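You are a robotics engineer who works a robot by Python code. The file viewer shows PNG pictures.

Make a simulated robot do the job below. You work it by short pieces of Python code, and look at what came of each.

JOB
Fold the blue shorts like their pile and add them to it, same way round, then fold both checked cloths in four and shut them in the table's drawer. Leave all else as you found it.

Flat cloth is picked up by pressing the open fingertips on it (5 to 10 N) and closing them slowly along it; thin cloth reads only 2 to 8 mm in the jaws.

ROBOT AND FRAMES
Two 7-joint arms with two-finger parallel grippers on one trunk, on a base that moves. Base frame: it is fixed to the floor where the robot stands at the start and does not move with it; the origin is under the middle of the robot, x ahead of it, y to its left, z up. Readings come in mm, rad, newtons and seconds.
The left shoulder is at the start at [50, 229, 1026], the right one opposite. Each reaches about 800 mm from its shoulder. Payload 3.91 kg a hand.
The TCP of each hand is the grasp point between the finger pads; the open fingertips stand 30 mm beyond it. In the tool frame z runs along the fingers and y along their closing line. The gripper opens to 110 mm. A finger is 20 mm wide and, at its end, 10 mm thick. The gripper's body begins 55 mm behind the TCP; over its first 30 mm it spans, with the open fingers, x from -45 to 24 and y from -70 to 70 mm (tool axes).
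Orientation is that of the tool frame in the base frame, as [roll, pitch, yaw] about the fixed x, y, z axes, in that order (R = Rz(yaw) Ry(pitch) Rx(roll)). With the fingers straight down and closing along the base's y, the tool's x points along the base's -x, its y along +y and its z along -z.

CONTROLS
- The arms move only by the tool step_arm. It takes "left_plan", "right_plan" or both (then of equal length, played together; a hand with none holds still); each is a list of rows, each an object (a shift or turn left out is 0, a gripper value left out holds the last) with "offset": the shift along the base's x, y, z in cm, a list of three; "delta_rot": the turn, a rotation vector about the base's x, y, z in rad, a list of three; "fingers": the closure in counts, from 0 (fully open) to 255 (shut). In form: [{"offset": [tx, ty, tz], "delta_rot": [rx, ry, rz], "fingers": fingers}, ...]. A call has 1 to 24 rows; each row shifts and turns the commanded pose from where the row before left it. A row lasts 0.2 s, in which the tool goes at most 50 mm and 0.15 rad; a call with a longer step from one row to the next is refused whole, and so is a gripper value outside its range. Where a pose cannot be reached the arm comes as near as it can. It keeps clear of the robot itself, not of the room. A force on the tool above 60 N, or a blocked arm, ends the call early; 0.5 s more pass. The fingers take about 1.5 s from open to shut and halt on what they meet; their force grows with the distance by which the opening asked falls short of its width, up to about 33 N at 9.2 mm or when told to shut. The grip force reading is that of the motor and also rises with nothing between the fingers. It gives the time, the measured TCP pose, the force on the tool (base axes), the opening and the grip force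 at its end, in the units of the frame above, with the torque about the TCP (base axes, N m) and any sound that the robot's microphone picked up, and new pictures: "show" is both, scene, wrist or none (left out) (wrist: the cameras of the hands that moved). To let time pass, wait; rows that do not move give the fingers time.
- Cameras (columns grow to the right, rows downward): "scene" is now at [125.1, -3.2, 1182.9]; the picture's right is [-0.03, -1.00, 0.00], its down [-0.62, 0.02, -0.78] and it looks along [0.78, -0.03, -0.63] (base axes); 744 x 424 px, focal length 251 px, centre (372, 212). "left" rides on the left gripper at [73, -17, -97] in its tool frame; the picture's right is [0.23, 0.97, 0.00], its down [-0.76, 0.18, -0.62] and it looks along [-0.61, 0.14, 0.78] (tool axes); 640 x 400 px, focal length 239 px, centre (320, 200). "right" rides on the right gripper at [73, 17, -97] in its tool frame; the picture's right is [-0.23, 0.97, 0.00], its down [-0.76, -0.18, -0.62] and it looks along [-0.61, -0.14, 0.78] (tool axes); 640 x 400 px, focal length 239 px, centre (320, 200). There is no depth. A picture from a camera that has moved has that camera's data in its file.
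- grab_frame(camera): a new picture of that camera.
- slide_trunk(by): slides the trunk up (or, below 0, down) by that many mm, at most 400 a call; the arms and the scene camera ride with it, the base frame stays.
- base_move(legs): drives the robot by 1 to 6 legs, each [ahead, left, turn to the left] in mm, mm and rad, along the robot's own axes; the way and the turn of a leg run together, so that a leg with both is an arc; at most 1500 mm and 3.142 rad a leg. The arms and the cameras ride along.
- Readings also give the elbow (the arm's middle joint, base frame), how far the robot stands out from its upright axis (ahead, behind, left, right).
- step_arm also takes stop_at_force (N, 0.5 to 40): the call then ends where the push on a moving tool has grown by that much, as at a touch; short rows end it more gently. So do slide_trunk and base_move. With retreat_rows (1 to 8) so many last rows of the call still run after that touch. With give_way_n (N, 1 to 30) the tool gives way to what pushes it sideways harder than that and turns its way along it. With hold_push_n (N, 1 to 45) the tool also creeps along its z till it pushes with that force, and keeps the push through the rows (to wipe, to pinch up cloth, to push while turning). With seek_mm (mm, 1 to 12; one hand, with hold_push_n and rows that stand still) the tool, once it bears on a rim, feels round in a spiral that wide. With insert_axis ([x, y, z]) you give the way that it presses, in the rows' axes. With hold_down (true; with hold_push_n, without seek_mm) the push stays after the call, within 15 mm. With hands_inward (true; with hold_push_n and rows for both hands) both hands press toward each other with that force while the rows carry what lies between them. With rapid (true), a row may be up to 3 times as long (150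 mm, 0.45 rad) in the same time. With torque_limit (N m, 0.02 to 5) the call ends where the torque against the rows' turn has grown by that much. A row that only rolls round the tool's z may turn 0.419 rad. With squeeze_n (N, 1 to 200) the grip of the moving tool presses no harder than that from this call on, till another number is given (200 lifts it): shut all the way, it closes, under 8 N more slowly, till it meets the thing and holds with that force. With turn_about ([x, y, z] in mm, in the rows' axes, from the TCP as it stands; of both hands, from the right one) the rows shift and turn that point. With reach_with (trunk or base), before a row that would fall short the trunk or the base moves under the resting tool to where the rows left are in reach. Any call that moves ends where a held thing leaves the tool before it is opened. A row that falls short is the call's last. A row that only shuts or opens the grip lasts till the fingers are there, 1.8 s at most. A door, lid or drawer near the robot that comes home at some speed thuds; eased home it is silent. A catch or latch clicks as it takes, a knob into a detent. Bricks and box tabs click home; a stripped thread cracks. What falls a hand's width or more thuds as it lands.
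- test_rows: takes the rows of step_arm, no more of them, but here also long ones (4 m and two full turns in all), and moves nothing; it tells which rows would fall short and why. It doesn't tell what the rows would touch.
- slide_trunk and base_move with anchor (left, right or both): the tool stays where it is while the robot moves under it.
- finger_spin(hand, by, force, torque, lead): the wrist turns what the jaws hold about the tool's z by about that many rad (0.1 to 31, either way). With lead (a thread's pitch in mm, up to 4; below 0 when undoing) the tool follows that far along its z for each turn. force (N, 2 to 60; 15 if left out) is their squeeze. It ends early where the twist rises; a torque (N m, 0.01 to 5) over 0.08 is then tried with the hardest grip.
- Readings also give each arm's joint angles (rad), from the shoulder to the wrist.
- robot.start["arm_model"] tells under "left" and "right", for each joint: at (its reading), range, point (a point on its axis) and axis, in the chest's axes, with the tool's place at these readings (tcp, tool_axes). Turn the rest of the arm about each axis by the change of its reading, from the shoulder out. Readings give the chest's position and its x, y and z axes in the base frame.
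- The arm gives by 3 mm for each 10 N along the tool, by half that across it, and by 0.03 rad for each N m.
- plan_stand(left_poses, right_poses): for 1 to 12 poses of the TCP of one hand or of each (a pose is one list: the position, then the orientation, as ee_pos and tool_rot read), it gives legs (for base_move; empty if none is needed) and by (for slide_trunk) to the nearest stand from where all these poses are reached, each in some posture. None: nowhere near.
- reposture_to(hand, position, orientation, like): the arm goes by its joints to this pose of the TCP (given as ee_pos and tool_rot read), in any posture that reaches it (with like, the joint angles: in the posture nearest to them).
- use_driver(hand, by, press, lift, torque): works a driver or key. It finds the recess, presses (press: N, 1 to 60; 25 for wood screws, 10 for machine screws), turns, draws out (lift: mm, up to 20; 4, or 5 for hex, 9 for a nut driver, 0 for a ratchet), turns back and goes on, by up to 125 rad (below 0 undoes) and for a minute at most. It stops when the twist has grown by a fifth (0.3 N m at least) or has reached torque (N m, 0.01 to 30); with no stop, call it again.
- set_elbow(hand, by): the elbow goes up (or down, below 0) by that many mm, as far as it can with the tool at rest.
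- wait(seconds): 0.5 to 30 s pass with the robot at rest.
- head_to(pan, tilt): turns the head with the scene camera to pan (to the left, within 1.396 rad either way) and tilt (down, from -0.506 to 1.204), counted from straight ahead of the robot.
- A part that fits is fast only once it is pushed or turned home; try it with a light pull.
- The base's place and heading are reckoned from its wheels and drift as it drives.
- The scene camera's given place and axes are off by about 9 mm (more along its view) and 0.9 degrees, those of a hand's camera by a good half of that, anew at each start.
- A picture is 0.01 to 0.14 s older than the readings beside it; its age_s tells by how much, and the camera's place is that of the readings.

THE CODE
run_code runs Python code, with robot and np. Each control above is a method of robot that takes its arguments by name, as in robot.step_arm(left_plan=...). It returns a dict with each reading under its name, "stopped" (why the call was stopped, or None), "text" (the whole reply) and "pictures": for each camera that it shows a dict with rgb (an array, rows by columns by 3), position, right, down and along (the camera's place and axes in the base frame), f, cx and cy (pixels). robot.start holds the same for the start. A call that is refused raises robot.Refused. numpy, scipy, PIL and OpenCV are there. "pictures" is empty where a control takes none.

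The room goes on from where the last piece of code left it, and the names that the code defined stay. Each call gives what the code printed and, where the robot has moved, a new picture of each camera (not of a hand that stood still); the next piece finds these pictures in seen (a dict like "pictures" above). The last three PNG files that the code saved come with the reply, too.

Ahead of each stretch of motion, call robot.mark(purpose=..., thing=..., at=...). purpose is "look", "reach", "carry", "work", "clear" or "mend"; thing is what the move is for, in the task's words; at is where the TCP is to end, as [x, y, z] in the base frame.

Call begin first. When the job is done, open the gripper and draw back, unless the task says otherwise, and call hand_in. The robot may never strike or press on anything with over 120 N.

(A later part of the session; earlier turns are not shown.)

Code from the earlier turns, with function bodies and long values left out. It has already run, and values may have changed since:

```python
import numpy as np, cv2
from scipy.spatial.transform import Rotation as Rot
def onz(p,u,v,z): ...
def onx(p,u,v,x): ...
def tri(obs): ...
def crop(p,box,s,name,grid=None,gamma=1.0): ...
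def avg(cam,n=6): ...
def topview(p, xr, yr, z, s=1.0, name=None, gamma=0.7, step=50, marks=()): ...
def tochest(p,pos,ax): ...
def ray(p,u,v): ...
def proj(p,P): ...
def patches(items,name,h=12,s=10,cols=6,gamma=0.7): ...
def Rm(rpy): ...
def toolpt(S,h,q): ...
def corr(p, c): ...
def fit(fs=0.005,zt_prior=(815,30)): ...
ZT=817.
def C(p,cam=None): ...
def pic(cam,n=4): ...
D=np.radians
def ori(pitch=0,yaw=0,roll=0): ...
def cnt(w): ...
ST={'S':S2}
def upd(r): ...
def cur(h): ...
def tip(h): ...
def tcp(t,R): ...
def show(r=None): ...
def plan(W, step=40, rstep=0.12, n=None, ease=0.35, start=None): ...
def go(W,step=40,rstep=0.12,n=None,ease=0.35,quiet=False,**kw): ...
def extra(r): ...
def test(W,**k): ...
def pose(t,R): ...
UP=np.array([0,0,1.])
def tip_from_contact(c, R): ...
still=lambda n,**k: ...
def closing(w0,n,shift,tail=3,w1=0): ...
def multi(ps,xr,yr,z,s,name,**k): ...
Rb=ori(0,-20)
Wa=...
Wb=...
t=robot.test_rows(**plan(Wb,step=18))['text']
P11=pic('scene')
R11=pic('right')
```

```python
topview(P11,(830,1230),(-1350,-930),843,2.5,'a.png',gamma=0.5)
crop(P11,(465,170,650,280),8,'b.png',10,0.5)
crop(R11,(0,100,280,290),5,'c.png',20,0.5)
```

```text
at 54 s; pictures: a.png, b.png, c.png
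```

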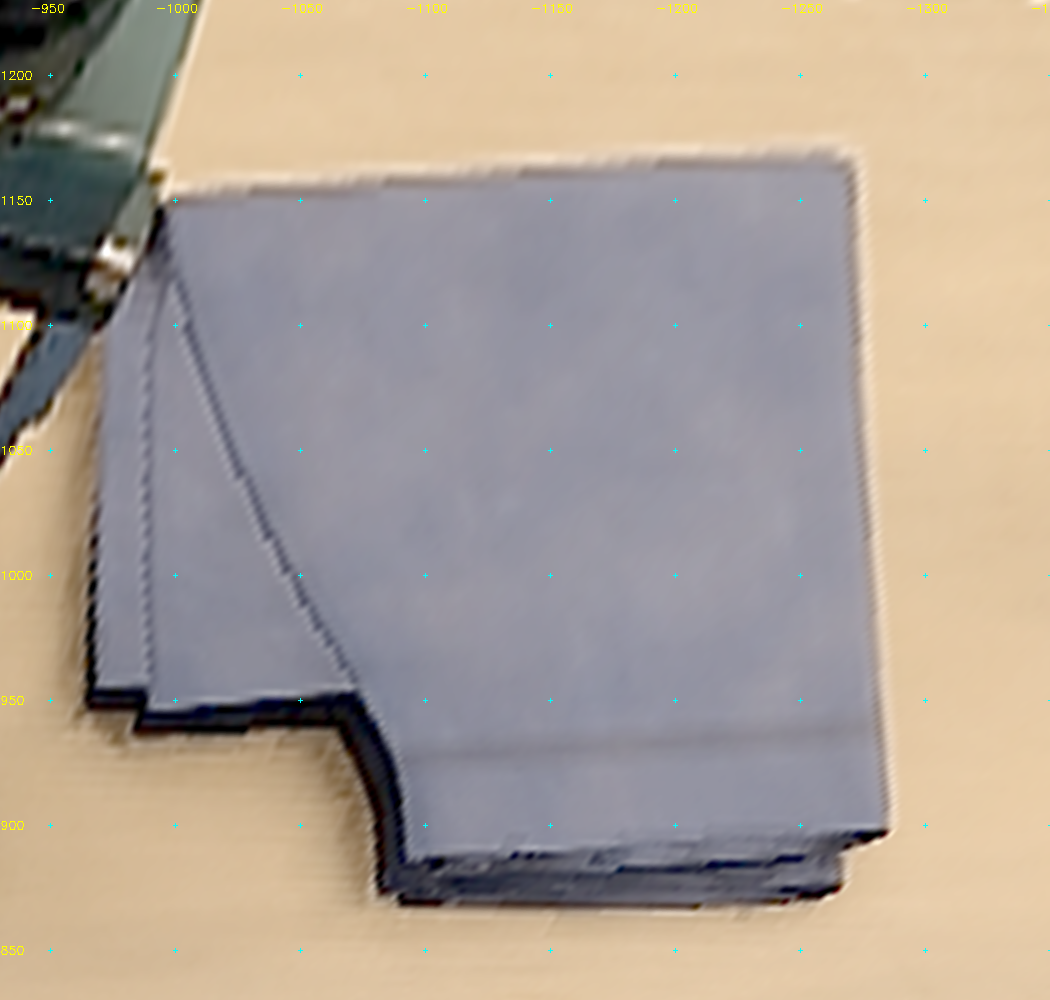

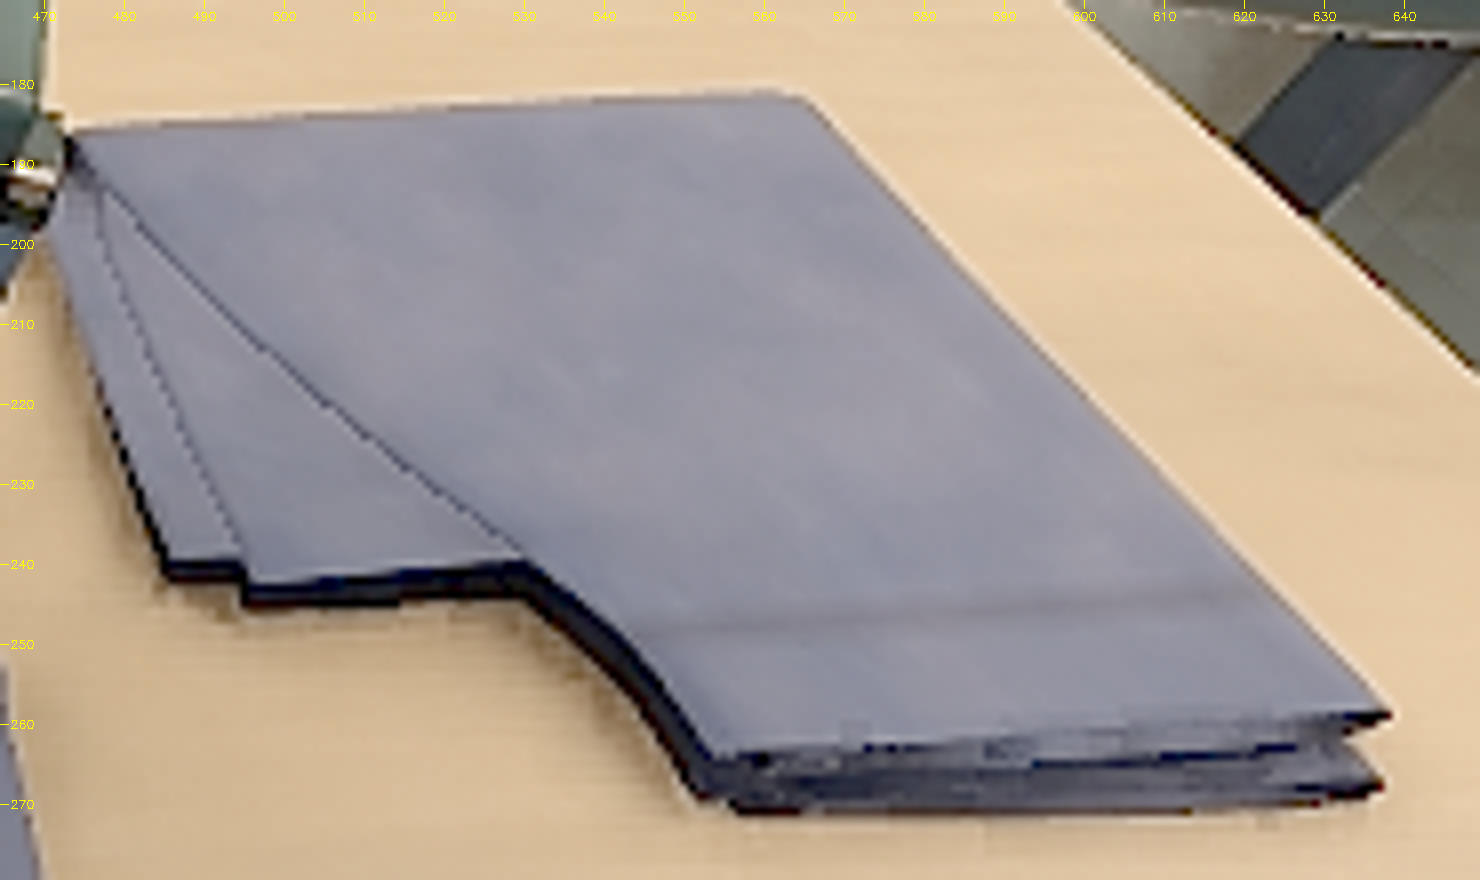

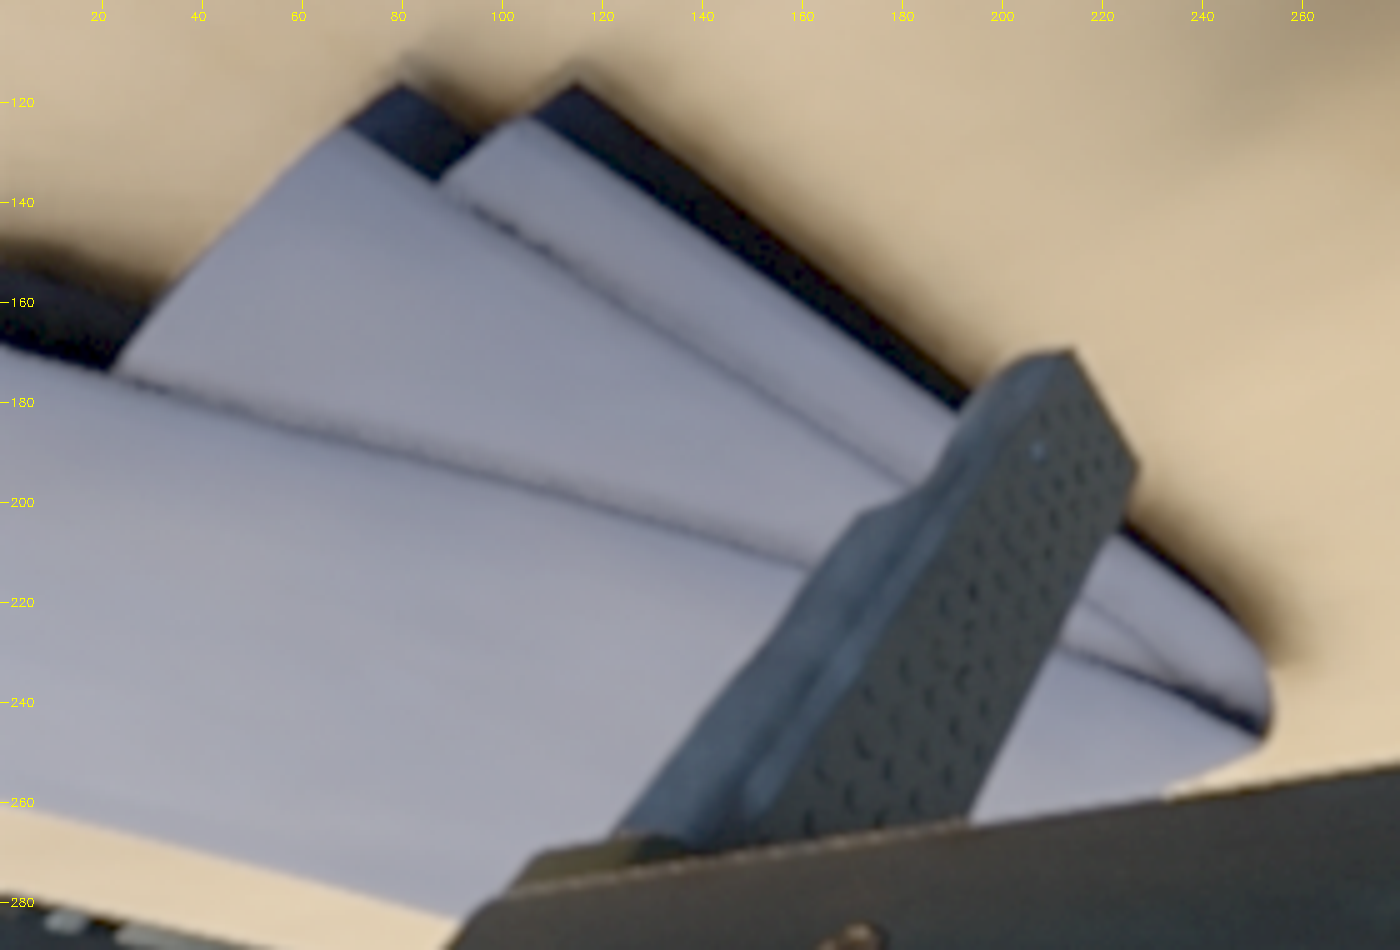

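```python
def longrows(W,shifts=None):
    out={}
    for h in W:
        pp,Rp=cur(h); rows=[]
        for i,w in enumerate(W[h]):
            t=np.array(w[0],float)-(np.r_[shifts[i],0][:3] if shifts else 0); p=tcp(t,w[1])
            rows.append({'offset':[float(x) for x in (p-pp)/10],'delta_rot':[float(x) for x in Rot.from_matrix(w[1]@Rp.T).as_rotvec()]}); pp,Rp=p,w[1]
        out[h+'_plan']=rows
    return out
def ltest(W,shifts=None):
    t=robot.test_rows(**longrows(W,shifts))['text']; print(t); return 'every row' in t
def about(axis,deg,R): return Rot.from_rotvec(np.array(axis,float)/np.linalg.norm(axis)*D(deg)).as_matrix()@R
d2=np.array([0.098,0.995,0]); n2=np.array([0.995,-0.098,0]); O2=np.array([746,-905,0.])
pN=lambda d,h:O2+d2*d+n2*24+UP*(ZT+h); pF=lambda d,h:O2+d2*(d+6)+n2*176+UP*(ZT+h)
RN=ori(-8,-4); RF=ori(8,-4)
for b0,b1 in(((-44,-100),(-8,280)),((-60,-100),(-24,280)),((-60,-120),(-24,300))):
    W={'right':[(pN(24,60),RN),(pN(39,5),RN),(pN(75,100),about(n2,-20,RN)),(pN(455,100),about(n2,-20,RN)),(pN(495,20),about(n2,-45,RN))],
       'left':[(pF(24,60),RF),(pF(39,5),RF),(pF(75,100),about(n2,-20,RF)),(pF(455,100),about(n2,-20,RF)),(pF(495,20),about(n2,-45,RF))]}
    print(b0,b1,W['right'][-1][1][:,2]); ltest(W,[b0,b0,b0,b1,b1])
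```

```text
(-44, -100) (-8, 280) [ 0.1 -0.7 -0.7]
every row is in reach
(-60, -100) (-24, 280) [ 0.1 -0.7 -0.7]
every row is in reach
(-60, -120) (-24, 300) [ 0.1 -0.7 -0.7]
every row is in reach
at 54 s; pictures: scene
```

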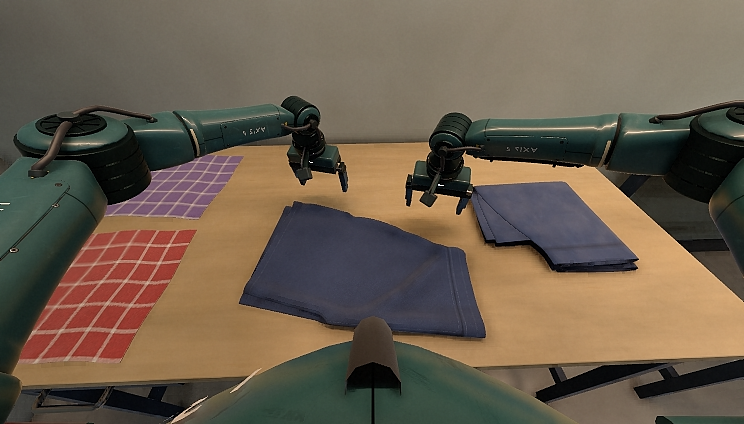

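```python
robot.mark(purpose="reach",thing="blue shorts, waistband corners",at=[float(x) for x in tcp(pN(24,5),RN)])
def drive(dx,dy,dth=0,**kw):
    th=ST['S']['robot x, y, heading'][2]; c,s_=np.cos(th),np.sin(th)
    r=upd(robot.base_move(legs=[[float(c*dx+s_*dy),float(-s_*dx+c*dy),float(dth)]],**kw)); show(); extra(r); return r
drive(-44,-100)
W={'right':[(pN(15,95)+[40,0,0],RN,50),(pN(24,50),RN,34)],'left':[(pF(60,85)+[45,0,0],ori(2,-6),50),(pF(24,50),RF,34)]}
if ltest(W):
    r=go(W,step=32)
    P12=pic('scene');L12=pic('left');R12=pic('right')
    multi([R12,L12],(720,1000),(-1000,-760),828,3,'a.png',gamma=0.5,step=20,marks=[pN(24,0),pF(24,0)])
```

```text
t 55.4 stop None base [439.9, -795.3, -0.009] chest [440.9, -796.1, 1156.1]
  left tip [1074.8 -667.8  880.1] roll,pitch,yaw [  0.2 -12.6 -14.8] F [0.0, 0.7, 0.3] w 108.3 g 0.0 elb [792.0, -480.9, 1156.1]
  right tip [ 980.6 -948.5  880.1] roll,pitch,yaw [ -0.  -12.  -14.9] F [0.3, -0.4, 0.8] w 108.1 g 0.1 elb [763.0, -1169.9, 1172.1]
every row is in reach
t 58.1 stop None base [439.8, -795.7, -0.009] chest [440.1, -796.8, 1154.6]
  left tip [ 923.4 -893.3  867.8] roll,pitch,yaw [ 0.2  8.  -3.9] F [0.0, -0.2, 0.4] w 34.5 g 0.1 elb [793.0, -647.9, 1137.1]
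  right tip [ 772.  -884.   866.9] roll,pitch,yaw [ 0.  -8.1 -4.1] F [0.2, 0.7, 0.1] w 34.0 g 0.0 elb [763.0, -1169.0, 1169.9]
   > left joints allow a turn about the tool's z of: [0.698, -5.236]
   > right joints allow a turn about the tool's z of: [4.538, -1.745]
at 58 s; pictures: scene, right, left, a.png
```

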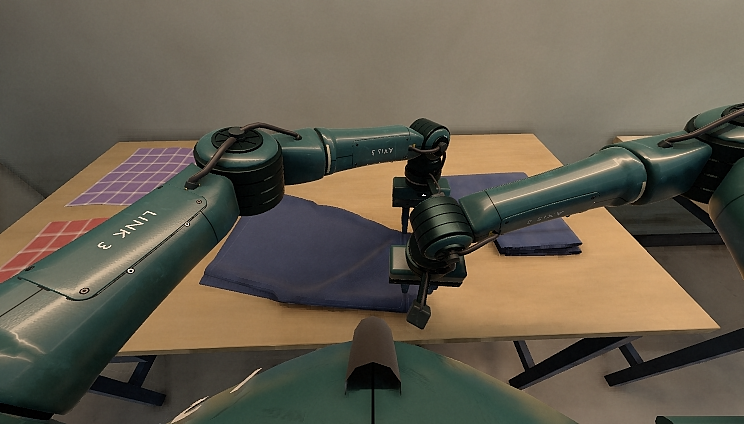

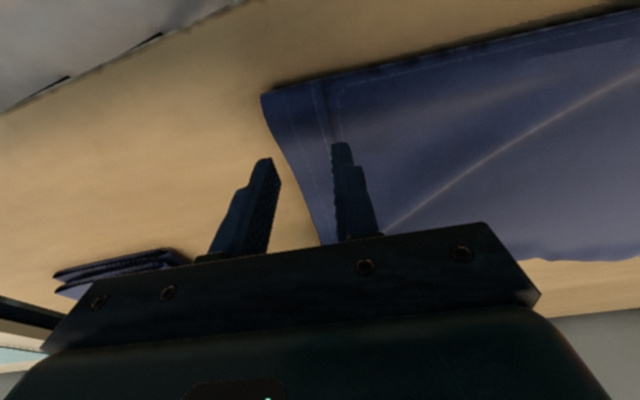

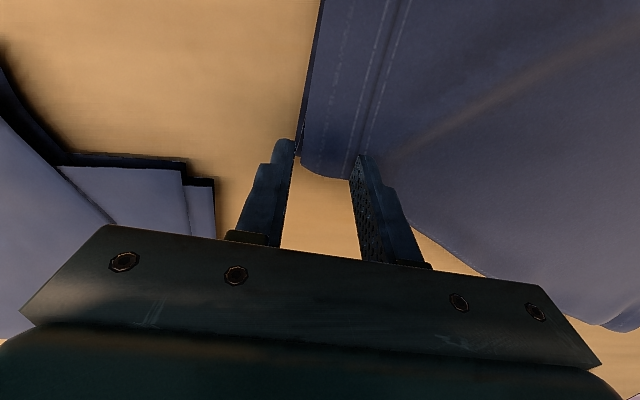

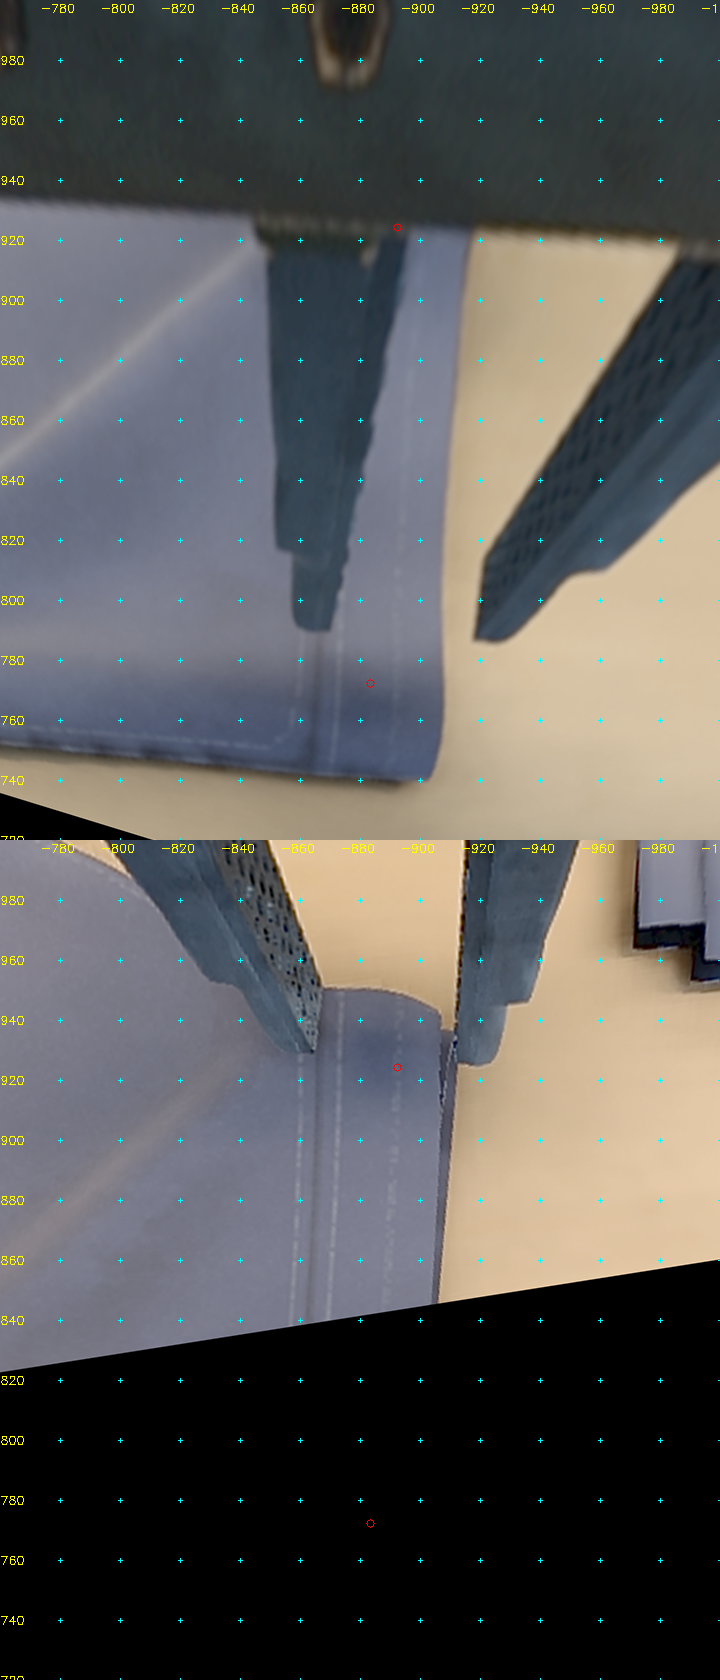

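```python
gN=np.array([769,-881,0.]); gF=np.array([920,-883,0.])
r=go({'right':[(gN+UP*829,RN)],'left':[(gF+UP*832,RF)]},step=14,quiet=True)
r=upd(robot.step_arm(left_plan=still(6),right_plan=still(6),hold_push_n=8,insert_axis=[0,0,-1])); show()
r=upd(robot.step_arm(left_plan=closing(34,9,d2*10,4),right_plan=closing(34,9,d2*10,4),hold_push_n=8,insert_axis=[0,0,-1])); show(); extra(r)
L13=pic('left');R13=pic('right')
crop(L13,(230,90,430,230),5,'a.png',None,0.5);crop(R13,(200,90,400,230),5,'b.png',None,0.5)
```

```text
> left joints allow a turn about the tool's z of: [0.698, -5.236]
   > right joints allow a turn about the tool's z of: [4.712, -1.92]
t 60.9 stop None base [439.8, -795.7, -0.009] chest [439.4, -796.8, 1154.7]
  left tip [ 920.7 -882.9  827.7] roll,pitch,yaw [-0.2  7.8 -4. ] F [-0.2, 0.1, 7.5] w 34.3 g 0.1 elb [793.0, -638.9, 1116.1]
  right tip [ 769.  -880.8  825.9] roll,pitch,yaw [ 0.3 -8.2 -4.2] F [0.8, -2.3, 8.0] w 33.8 g 0.2 elb [767.0, -1162.0, 1143.9]
t 63.7 stop None base [439.8, -795.7, -0.009] chest [439.3, -797.0, 1154.7]
  left tip [ 920.6 -874.7  828.8] roll,pitch,yaw [-0.5  7.9 -4.2] F [-1.2, -2.0, 8.0] w 6.9 g 12.6 elb [796.2, -628.1, 1117.9]
  right tip [ 769.9 -871.8  826.5] roll,pitch,yaw [-0.  -8.1 -3.8] F [0.7, -1.8, 8.0] w 2.8 g 33.0 elb [771.9, -1152.0, 1143.0]
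   > left joints allow a turn about the tool's z of: [0.698, -5.236]
   > right joints allow a turn about the tool's z of: [4.712, -1.92]
at 64 s; pictures: scene, right, left, a.png, b.png
```

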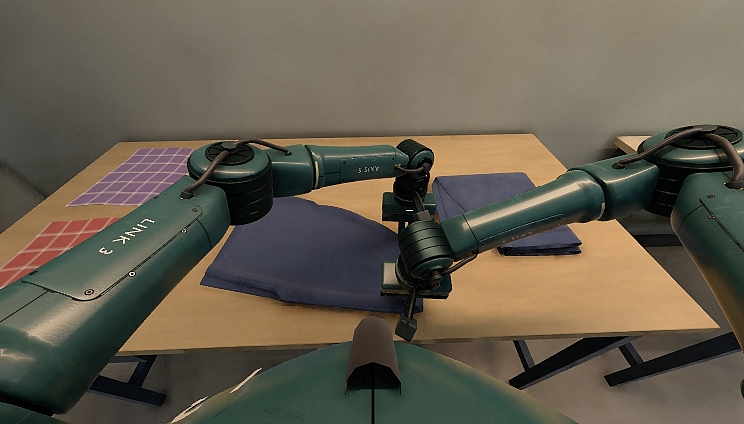

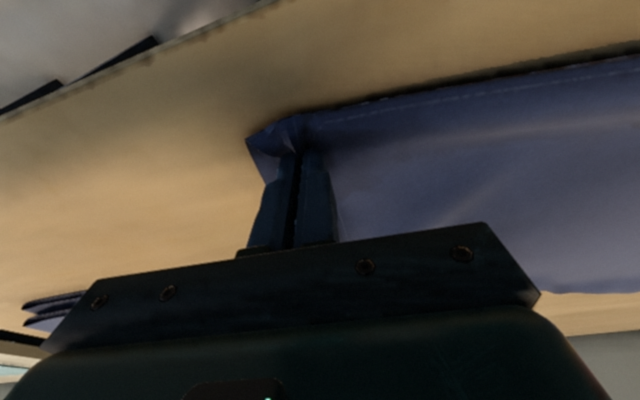

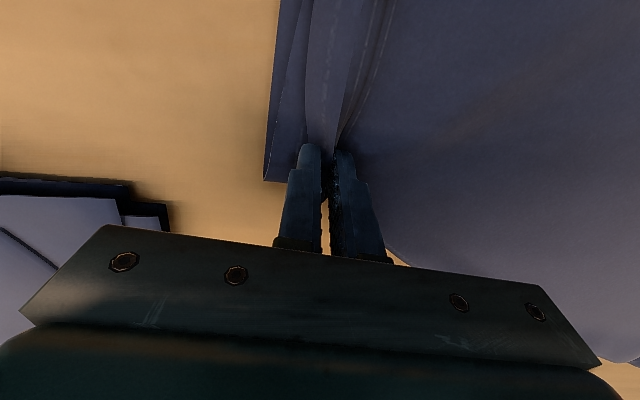

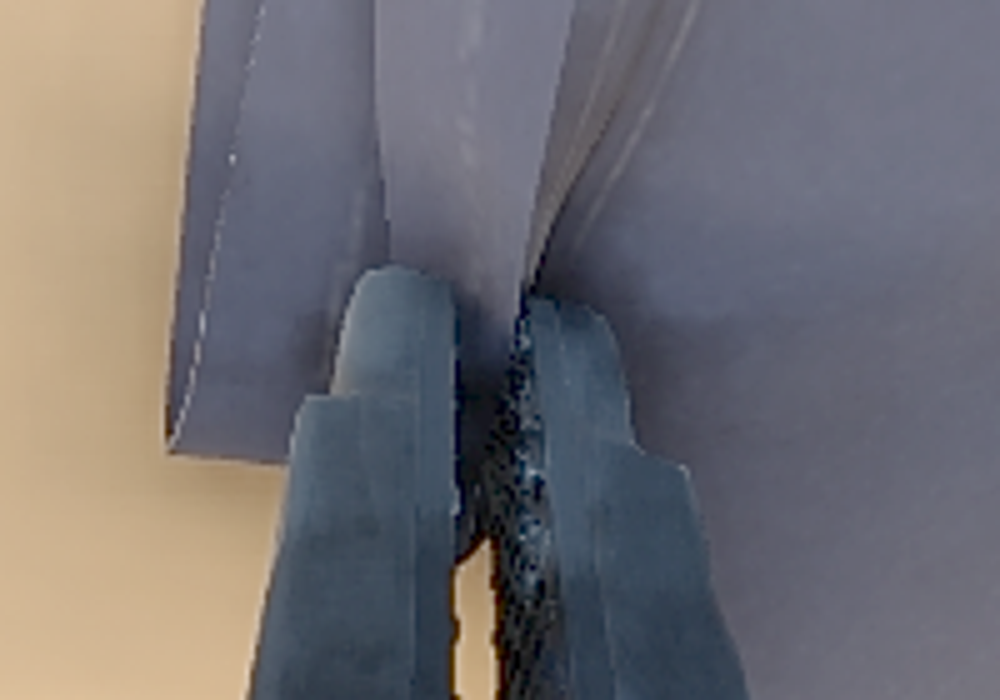

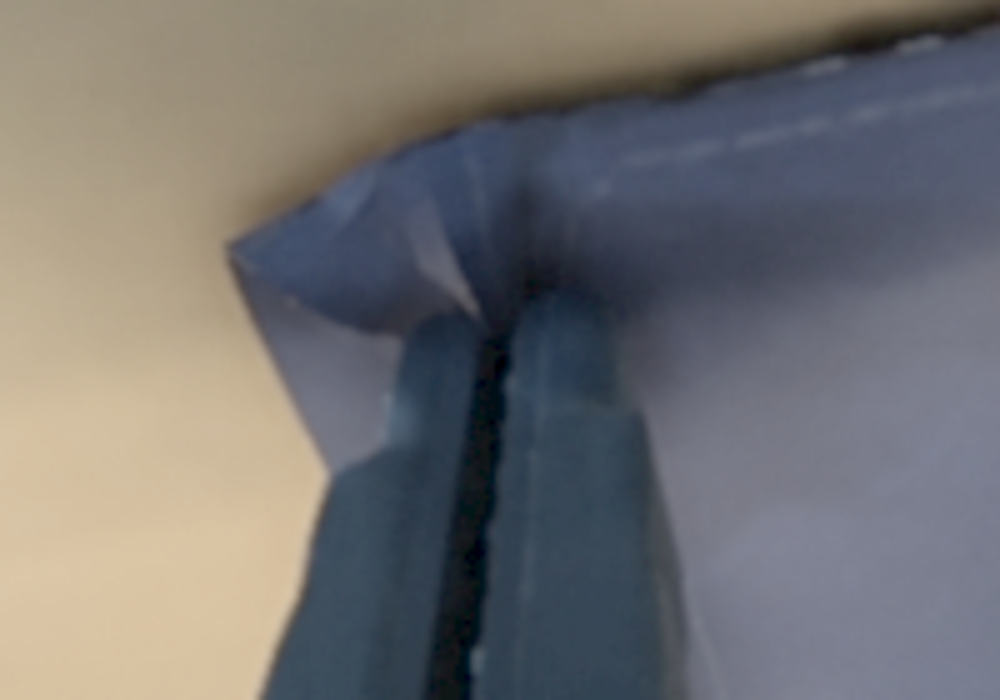

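```python
for z in (820,824): print(onz(L13,263.3,180.5,z),onz(L13,281,0,z),onz(R13,245,139,z),onz(R13,265,184,z))
multi([R13,L13],(720,960),(-960,-800),822,3.3,'a.png',gamma=0.5,step=20)
```

```text
[ 941.3 -909.8  820. ] [ 850.4 -904.6  820. ] [ 747.3 -899.8  820. ] [ 783.  -904.8  820. ]
[ 939.2 -909.2  824. ] [ 851.  -904.1  824. ] [ 745.2 -897.8  824. ] [ 779.7 -902.6  824. ]
at 64 s; pictures: a.png
```

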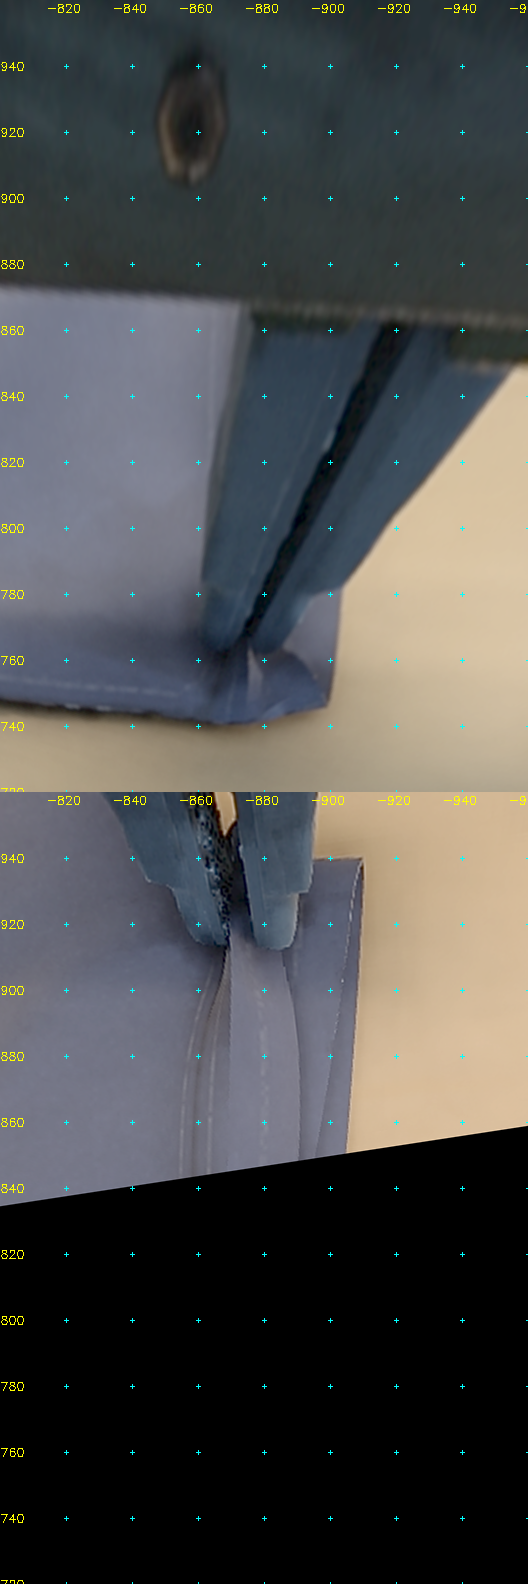

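```python
robot.mark(purpose="mend",thing="blue shorts: grip both layers of the far waist corner",at=[920,-878,858])
RF6=about(n2,6,RF)
r=upd(robot.step_arm(left_plan=[dict(offset=[0,0,0.35],fingers=cnt(14)),dict(offset=[0,0,0.35],fingers=cnt(24))]))
r=go({'left':[([922,-876,836],RF6,42)]},step=6,rstep=0.05)
L14=pic('left')
crop(L14,(200,60,440,240),5,'a.png',None,0.5)
topview(L14,(840,980),(-940,-800),822,6,'b.png',gamma=0.5,step=10)
```

```text
t 66.3 stop None base [439.8, -795.7, -0.009] chest [439.9, -796.9, 1154.7]
  left tip [ 922.8 -876.   835.5] roll,pitch,yaw [ 6.2  7.8 -3.2] F [0.4, -0.5, 0.1] w 41.4 g 0.0 elb [789.0, -659.2, 1122.0]
  right tip [ 769.9 -871.6  826.5] roll,pitch,yaw [-0.  -8.  -3.7] F [0.1, -1.7, 8.5] w 2.8 g 32.9 elb [771.9, -1152.0, 1143.0]
   > left joints allow a turn about the tool's z of: [0.698, -5.236]
at 66 s; pictures: scene, left, a.png, b.png
```

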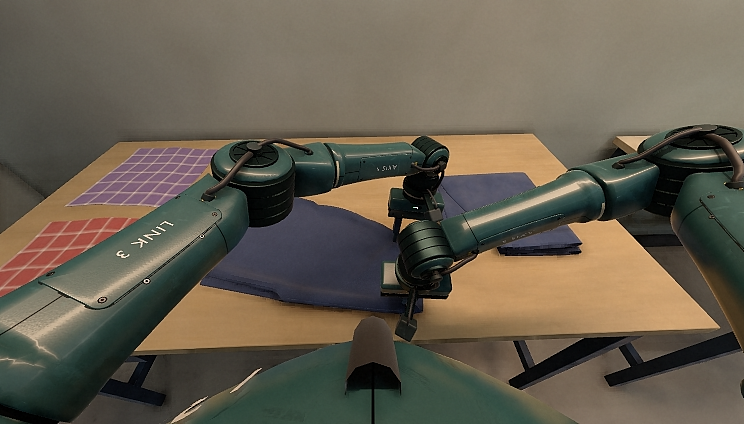

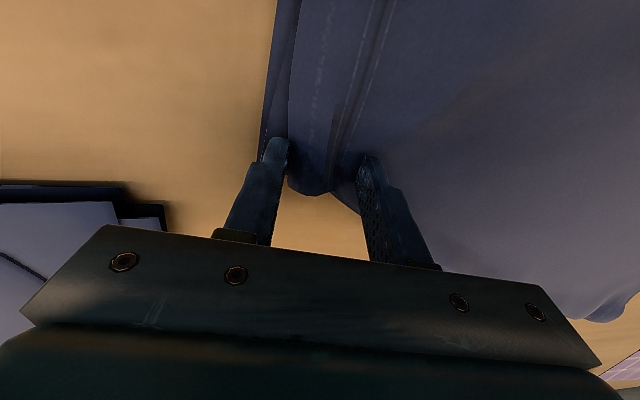

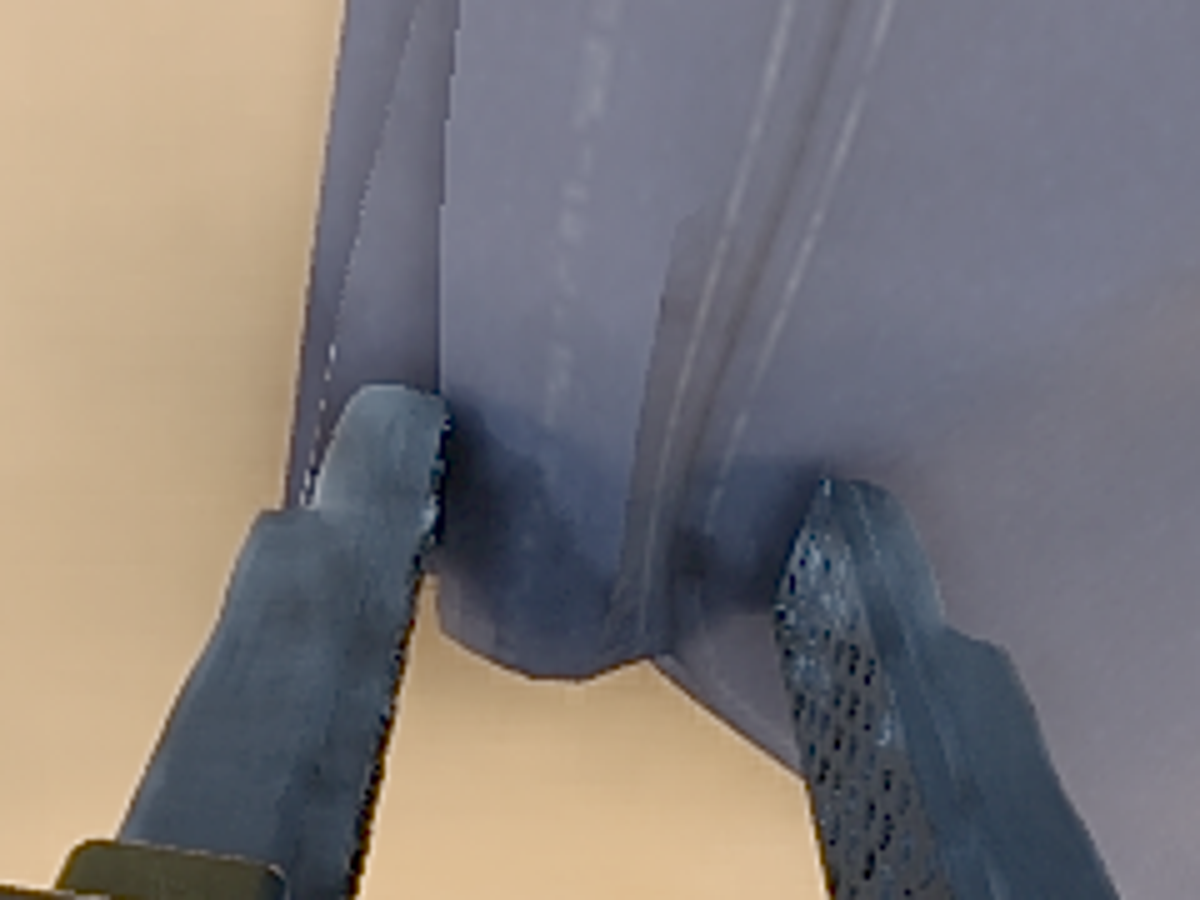

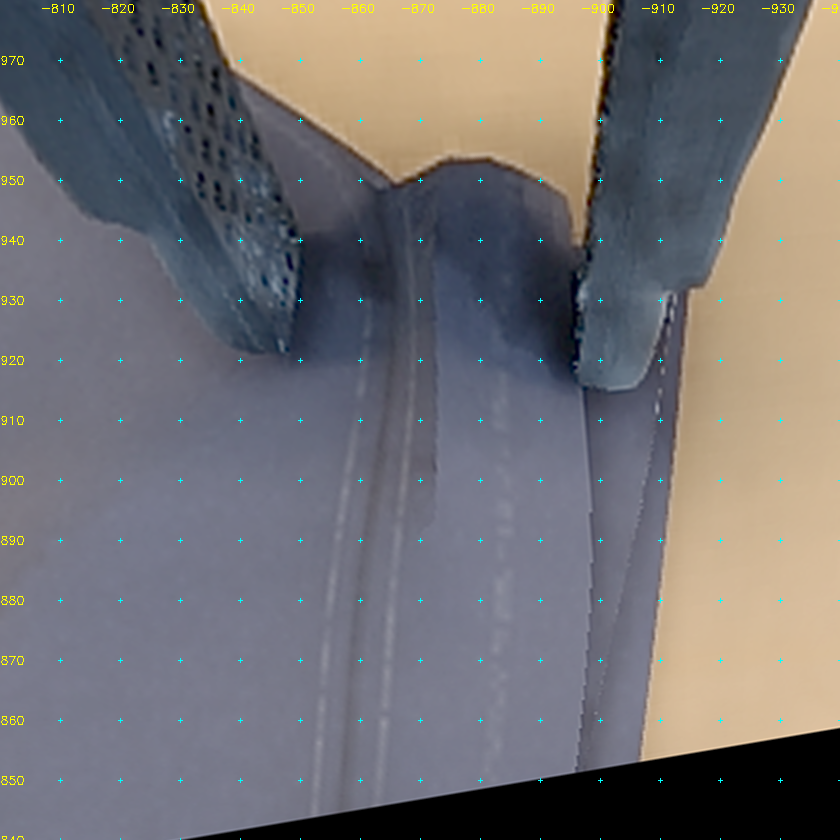

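```python
r=go({'left':[([920,-879,831],RF6)]},step=4,quiet=True)
r=upd(robot.step_arm(left_plan=still(5),hold_push_n=8,insert_axis=[0,0,-1])); show()
def lean_close(h,w0,n,shift_dir,shift,axis,phi0,phimax=14,wend=6,tail=5):
    # close with the outer finger kept at its height by leaning further
    p,R=cur(h); t0=p+30*R[:,2]; k=(w0/2+10)*np.sin(D(phi0)); rows=[]; pp,Rp=p,R
    for i in range(1,n+1):
        w=w0*(1-i/n); wl=max(wend,w0*(1-(i-1)/n))   # fingers lag by about a row
        phi=min(phimax,np.degrees(np.arcsin(k/(wl/2+10))))
        Rn=about(axis,phi-phi0,R); pn=tcp(t0+np.array(shift_dir)*shift*(w0-wl)/(w0-wend),Rn)
        rows.append(dict(offset=[float(x) for x in (pn-pp)/10],delta_rot=[float(x) for x in Rot.from_matrix(Rn@Rp.T).as_rotvec()],fingers=cnt(w))); pp,Rp=pn,Rn
    return rows+still(tail,fingers=255)
r=upd(robot.step_arm(left_plan=lean_close('left',41,11,d2,16,n2,6),hold_push_n=8,insert_axis=[0,0,-1])); show(); extra(r)
L15=pic('left')
crop(L15,(200,60,440,240),5,'a.png',None,0.5)
```

```text
> left joints allow a turn about the tool's z of: [0.698, -5.236]
t 68.3 stop None base [439.8, -795.6, -0.009] chest [439.3, -796.6, 1154.7]
  left tip [ 920.9 -879.5  827.8] roll,pitch,yaw [ 5.9  7.7 -3.2] F [-0.8, 1.8, 7.8] w 41.2 g 0.1 elb [787.1, -662.0, 1117.0]
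  right tip [ 769.8 -871.5  826.5] roll,pitch,yaw [-0.1 -8.1 -3.7] F [0.3, -1.8, 8.3] w 2.8 g 33.4 elb [771.9, -1152.0, 1143.0]
t 71.9 stop None base [439.8, -795.7, -0.009] chest [439.4, -797.0, 1154.7]
  left tip [ 921.2 -865.2  828.6] roll,pitch,yaw [13.7  7.3 -2.3] F [0.0, -3.0, 8.6] w 9.4 g 28.6 elb [781.0, -679.9, 1118.0]
  right tip [ 769.9 -871.5  826.5] roll,pitch,yaw [-0.  -8.1 -3.7] F [1.0, -1.6, 7.7] w 2.8 g 33.2 elb [771.9, -1152.0, 1143.0]
   > left joints allow a turn about the tool's z of: [0.698, -5.236]
at 72 s; pictures: scene, left, a.png
```

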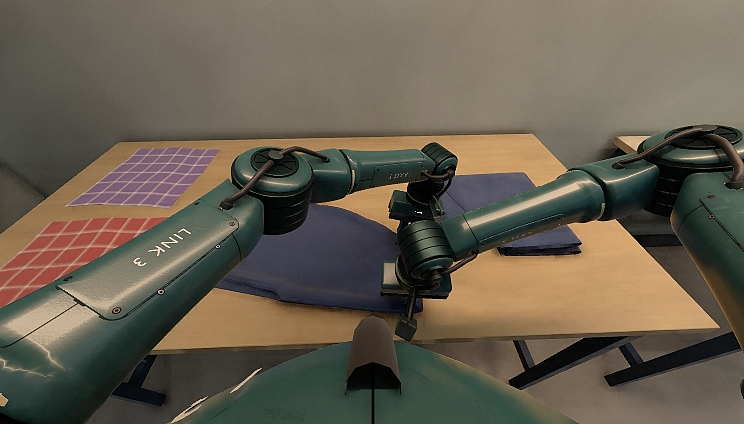

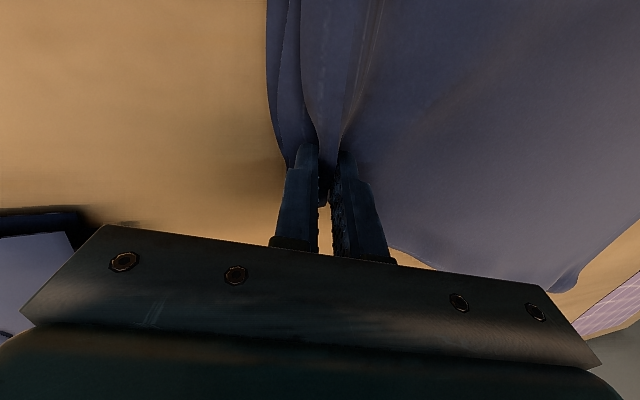

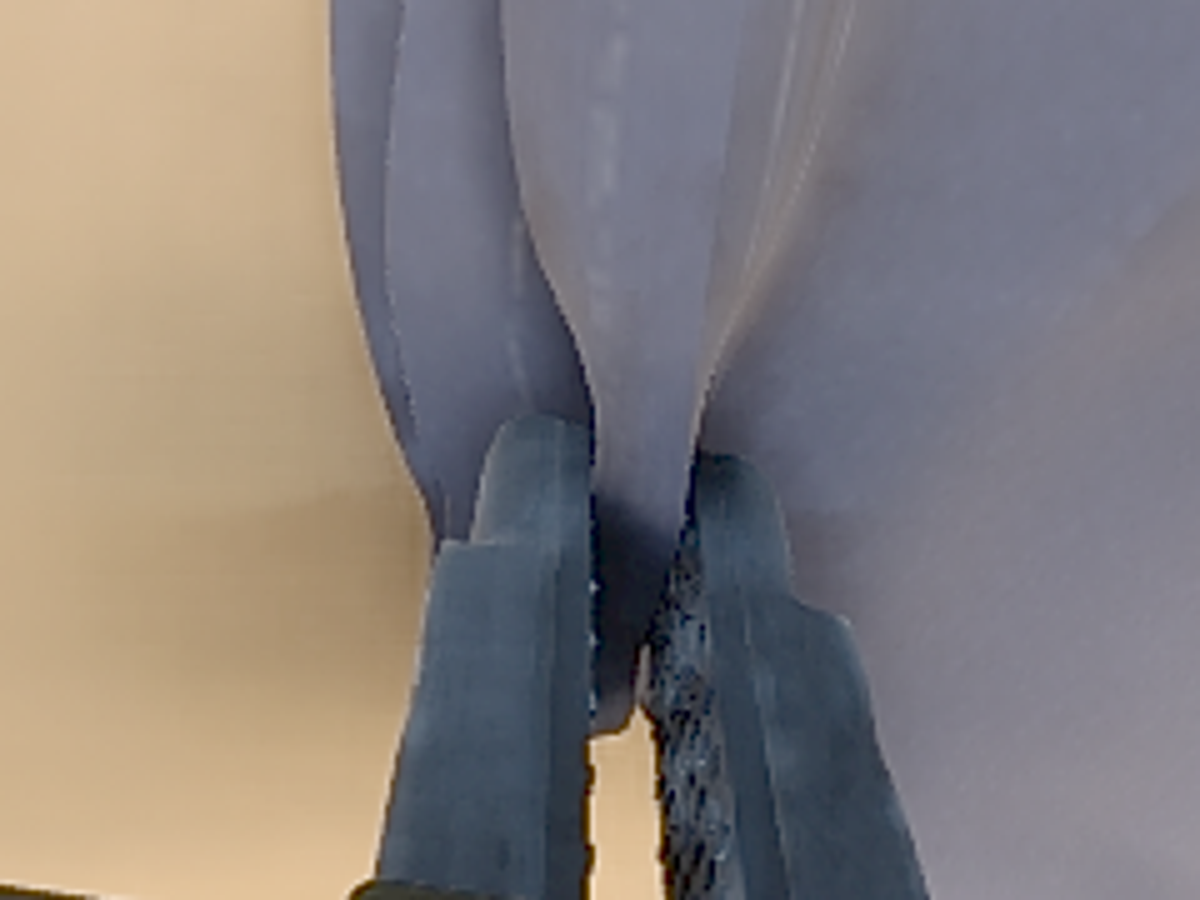

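```python
robot.mark(purpose="work",thing="blue shorts: fold the waistband over onto the hems",at=[820,-415,865])
pN=lambda d,h:O2+d2*d+n2*21+UP*(ZT+h); pF=lambda d,h:O2+d2*(d+6)+n2*170+UP*(ZT+h)
W={'right':[(pN(42,50),about(n2,-5,RN)),(pN(75,105),about(n2,-18,RN))],'left':[(pF(56,50),about(n2,2,RF)),(pF(88,105),about(n2,-18,RF))]}
r=go(W,step=18,rstep=0.08)
P16=pic('scene');L16=pic('left');R16=pic('right')
crop(P16,(300,170,520,340),5,'a.png',None,0.5)
```

```text
t 74.3 stop None base [439.8, -795.7, -0.009] chest [440.3, -796.9, 1154.6]
  left tip [ 924.6 -825.8  918.7] roll,pitch,yaw [-17.9   8.4  -6.4] F [-1.6, -0.7, 0.4] w 9.2 g 27.8 elb [798.1, -510.9, 1144.2]
  right tip [ 774.3 -832.4  919.3] roll,pitch,yaw [-17.9  -6.9  -1.7] F [2.2, 0.4, 0.2] w 2.8 g 32.8 elb [793.0, -1052.0, 1201.0]
   > left joints allow a turn about the tool's z of: [0.698, -5.76]
   > right joints allow a turn about the tool's z of: [4.363, -1.571]
at 74 s; pictures: scene, right, left, a.png
```

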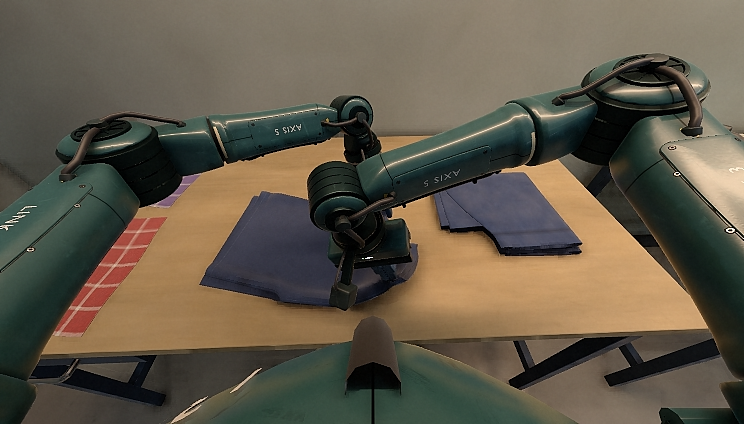

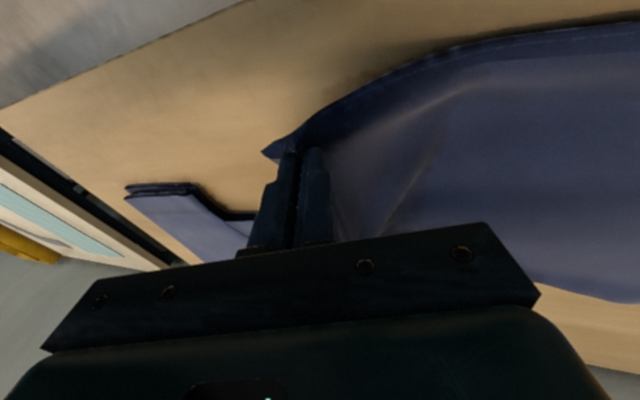

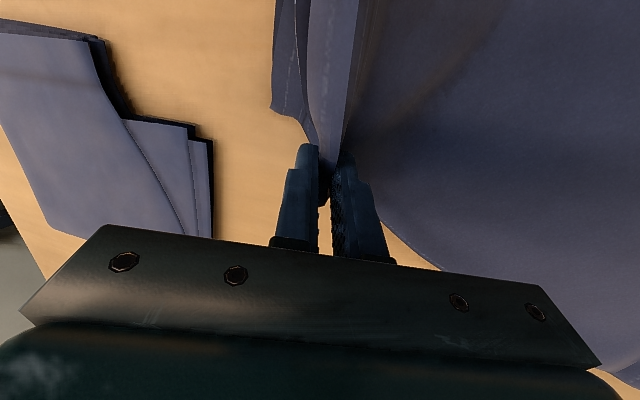

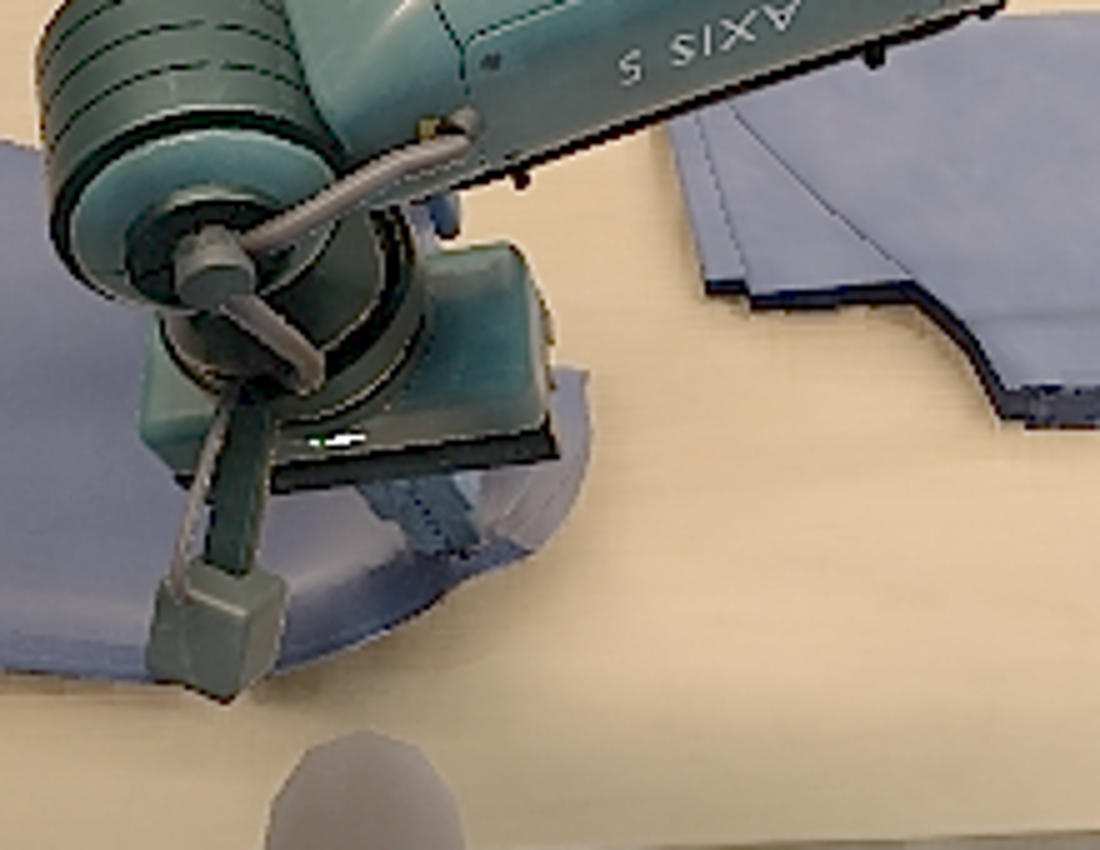

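```python
print(tri([(P16,417.3,244),(L16,271.5,108)]))
crop(L16,(220,0,460,240),4,'a.png',20,0.5)
crop(R16,(230,0,640,250),3,'b.png',20,0.45)
```

```text
(array([ 920.1, -909.8,  813.8]), [array([-0.2,  0.1]), array([-0.7,  0.2])])
at 74 s; pictures: a.png, b.png
```

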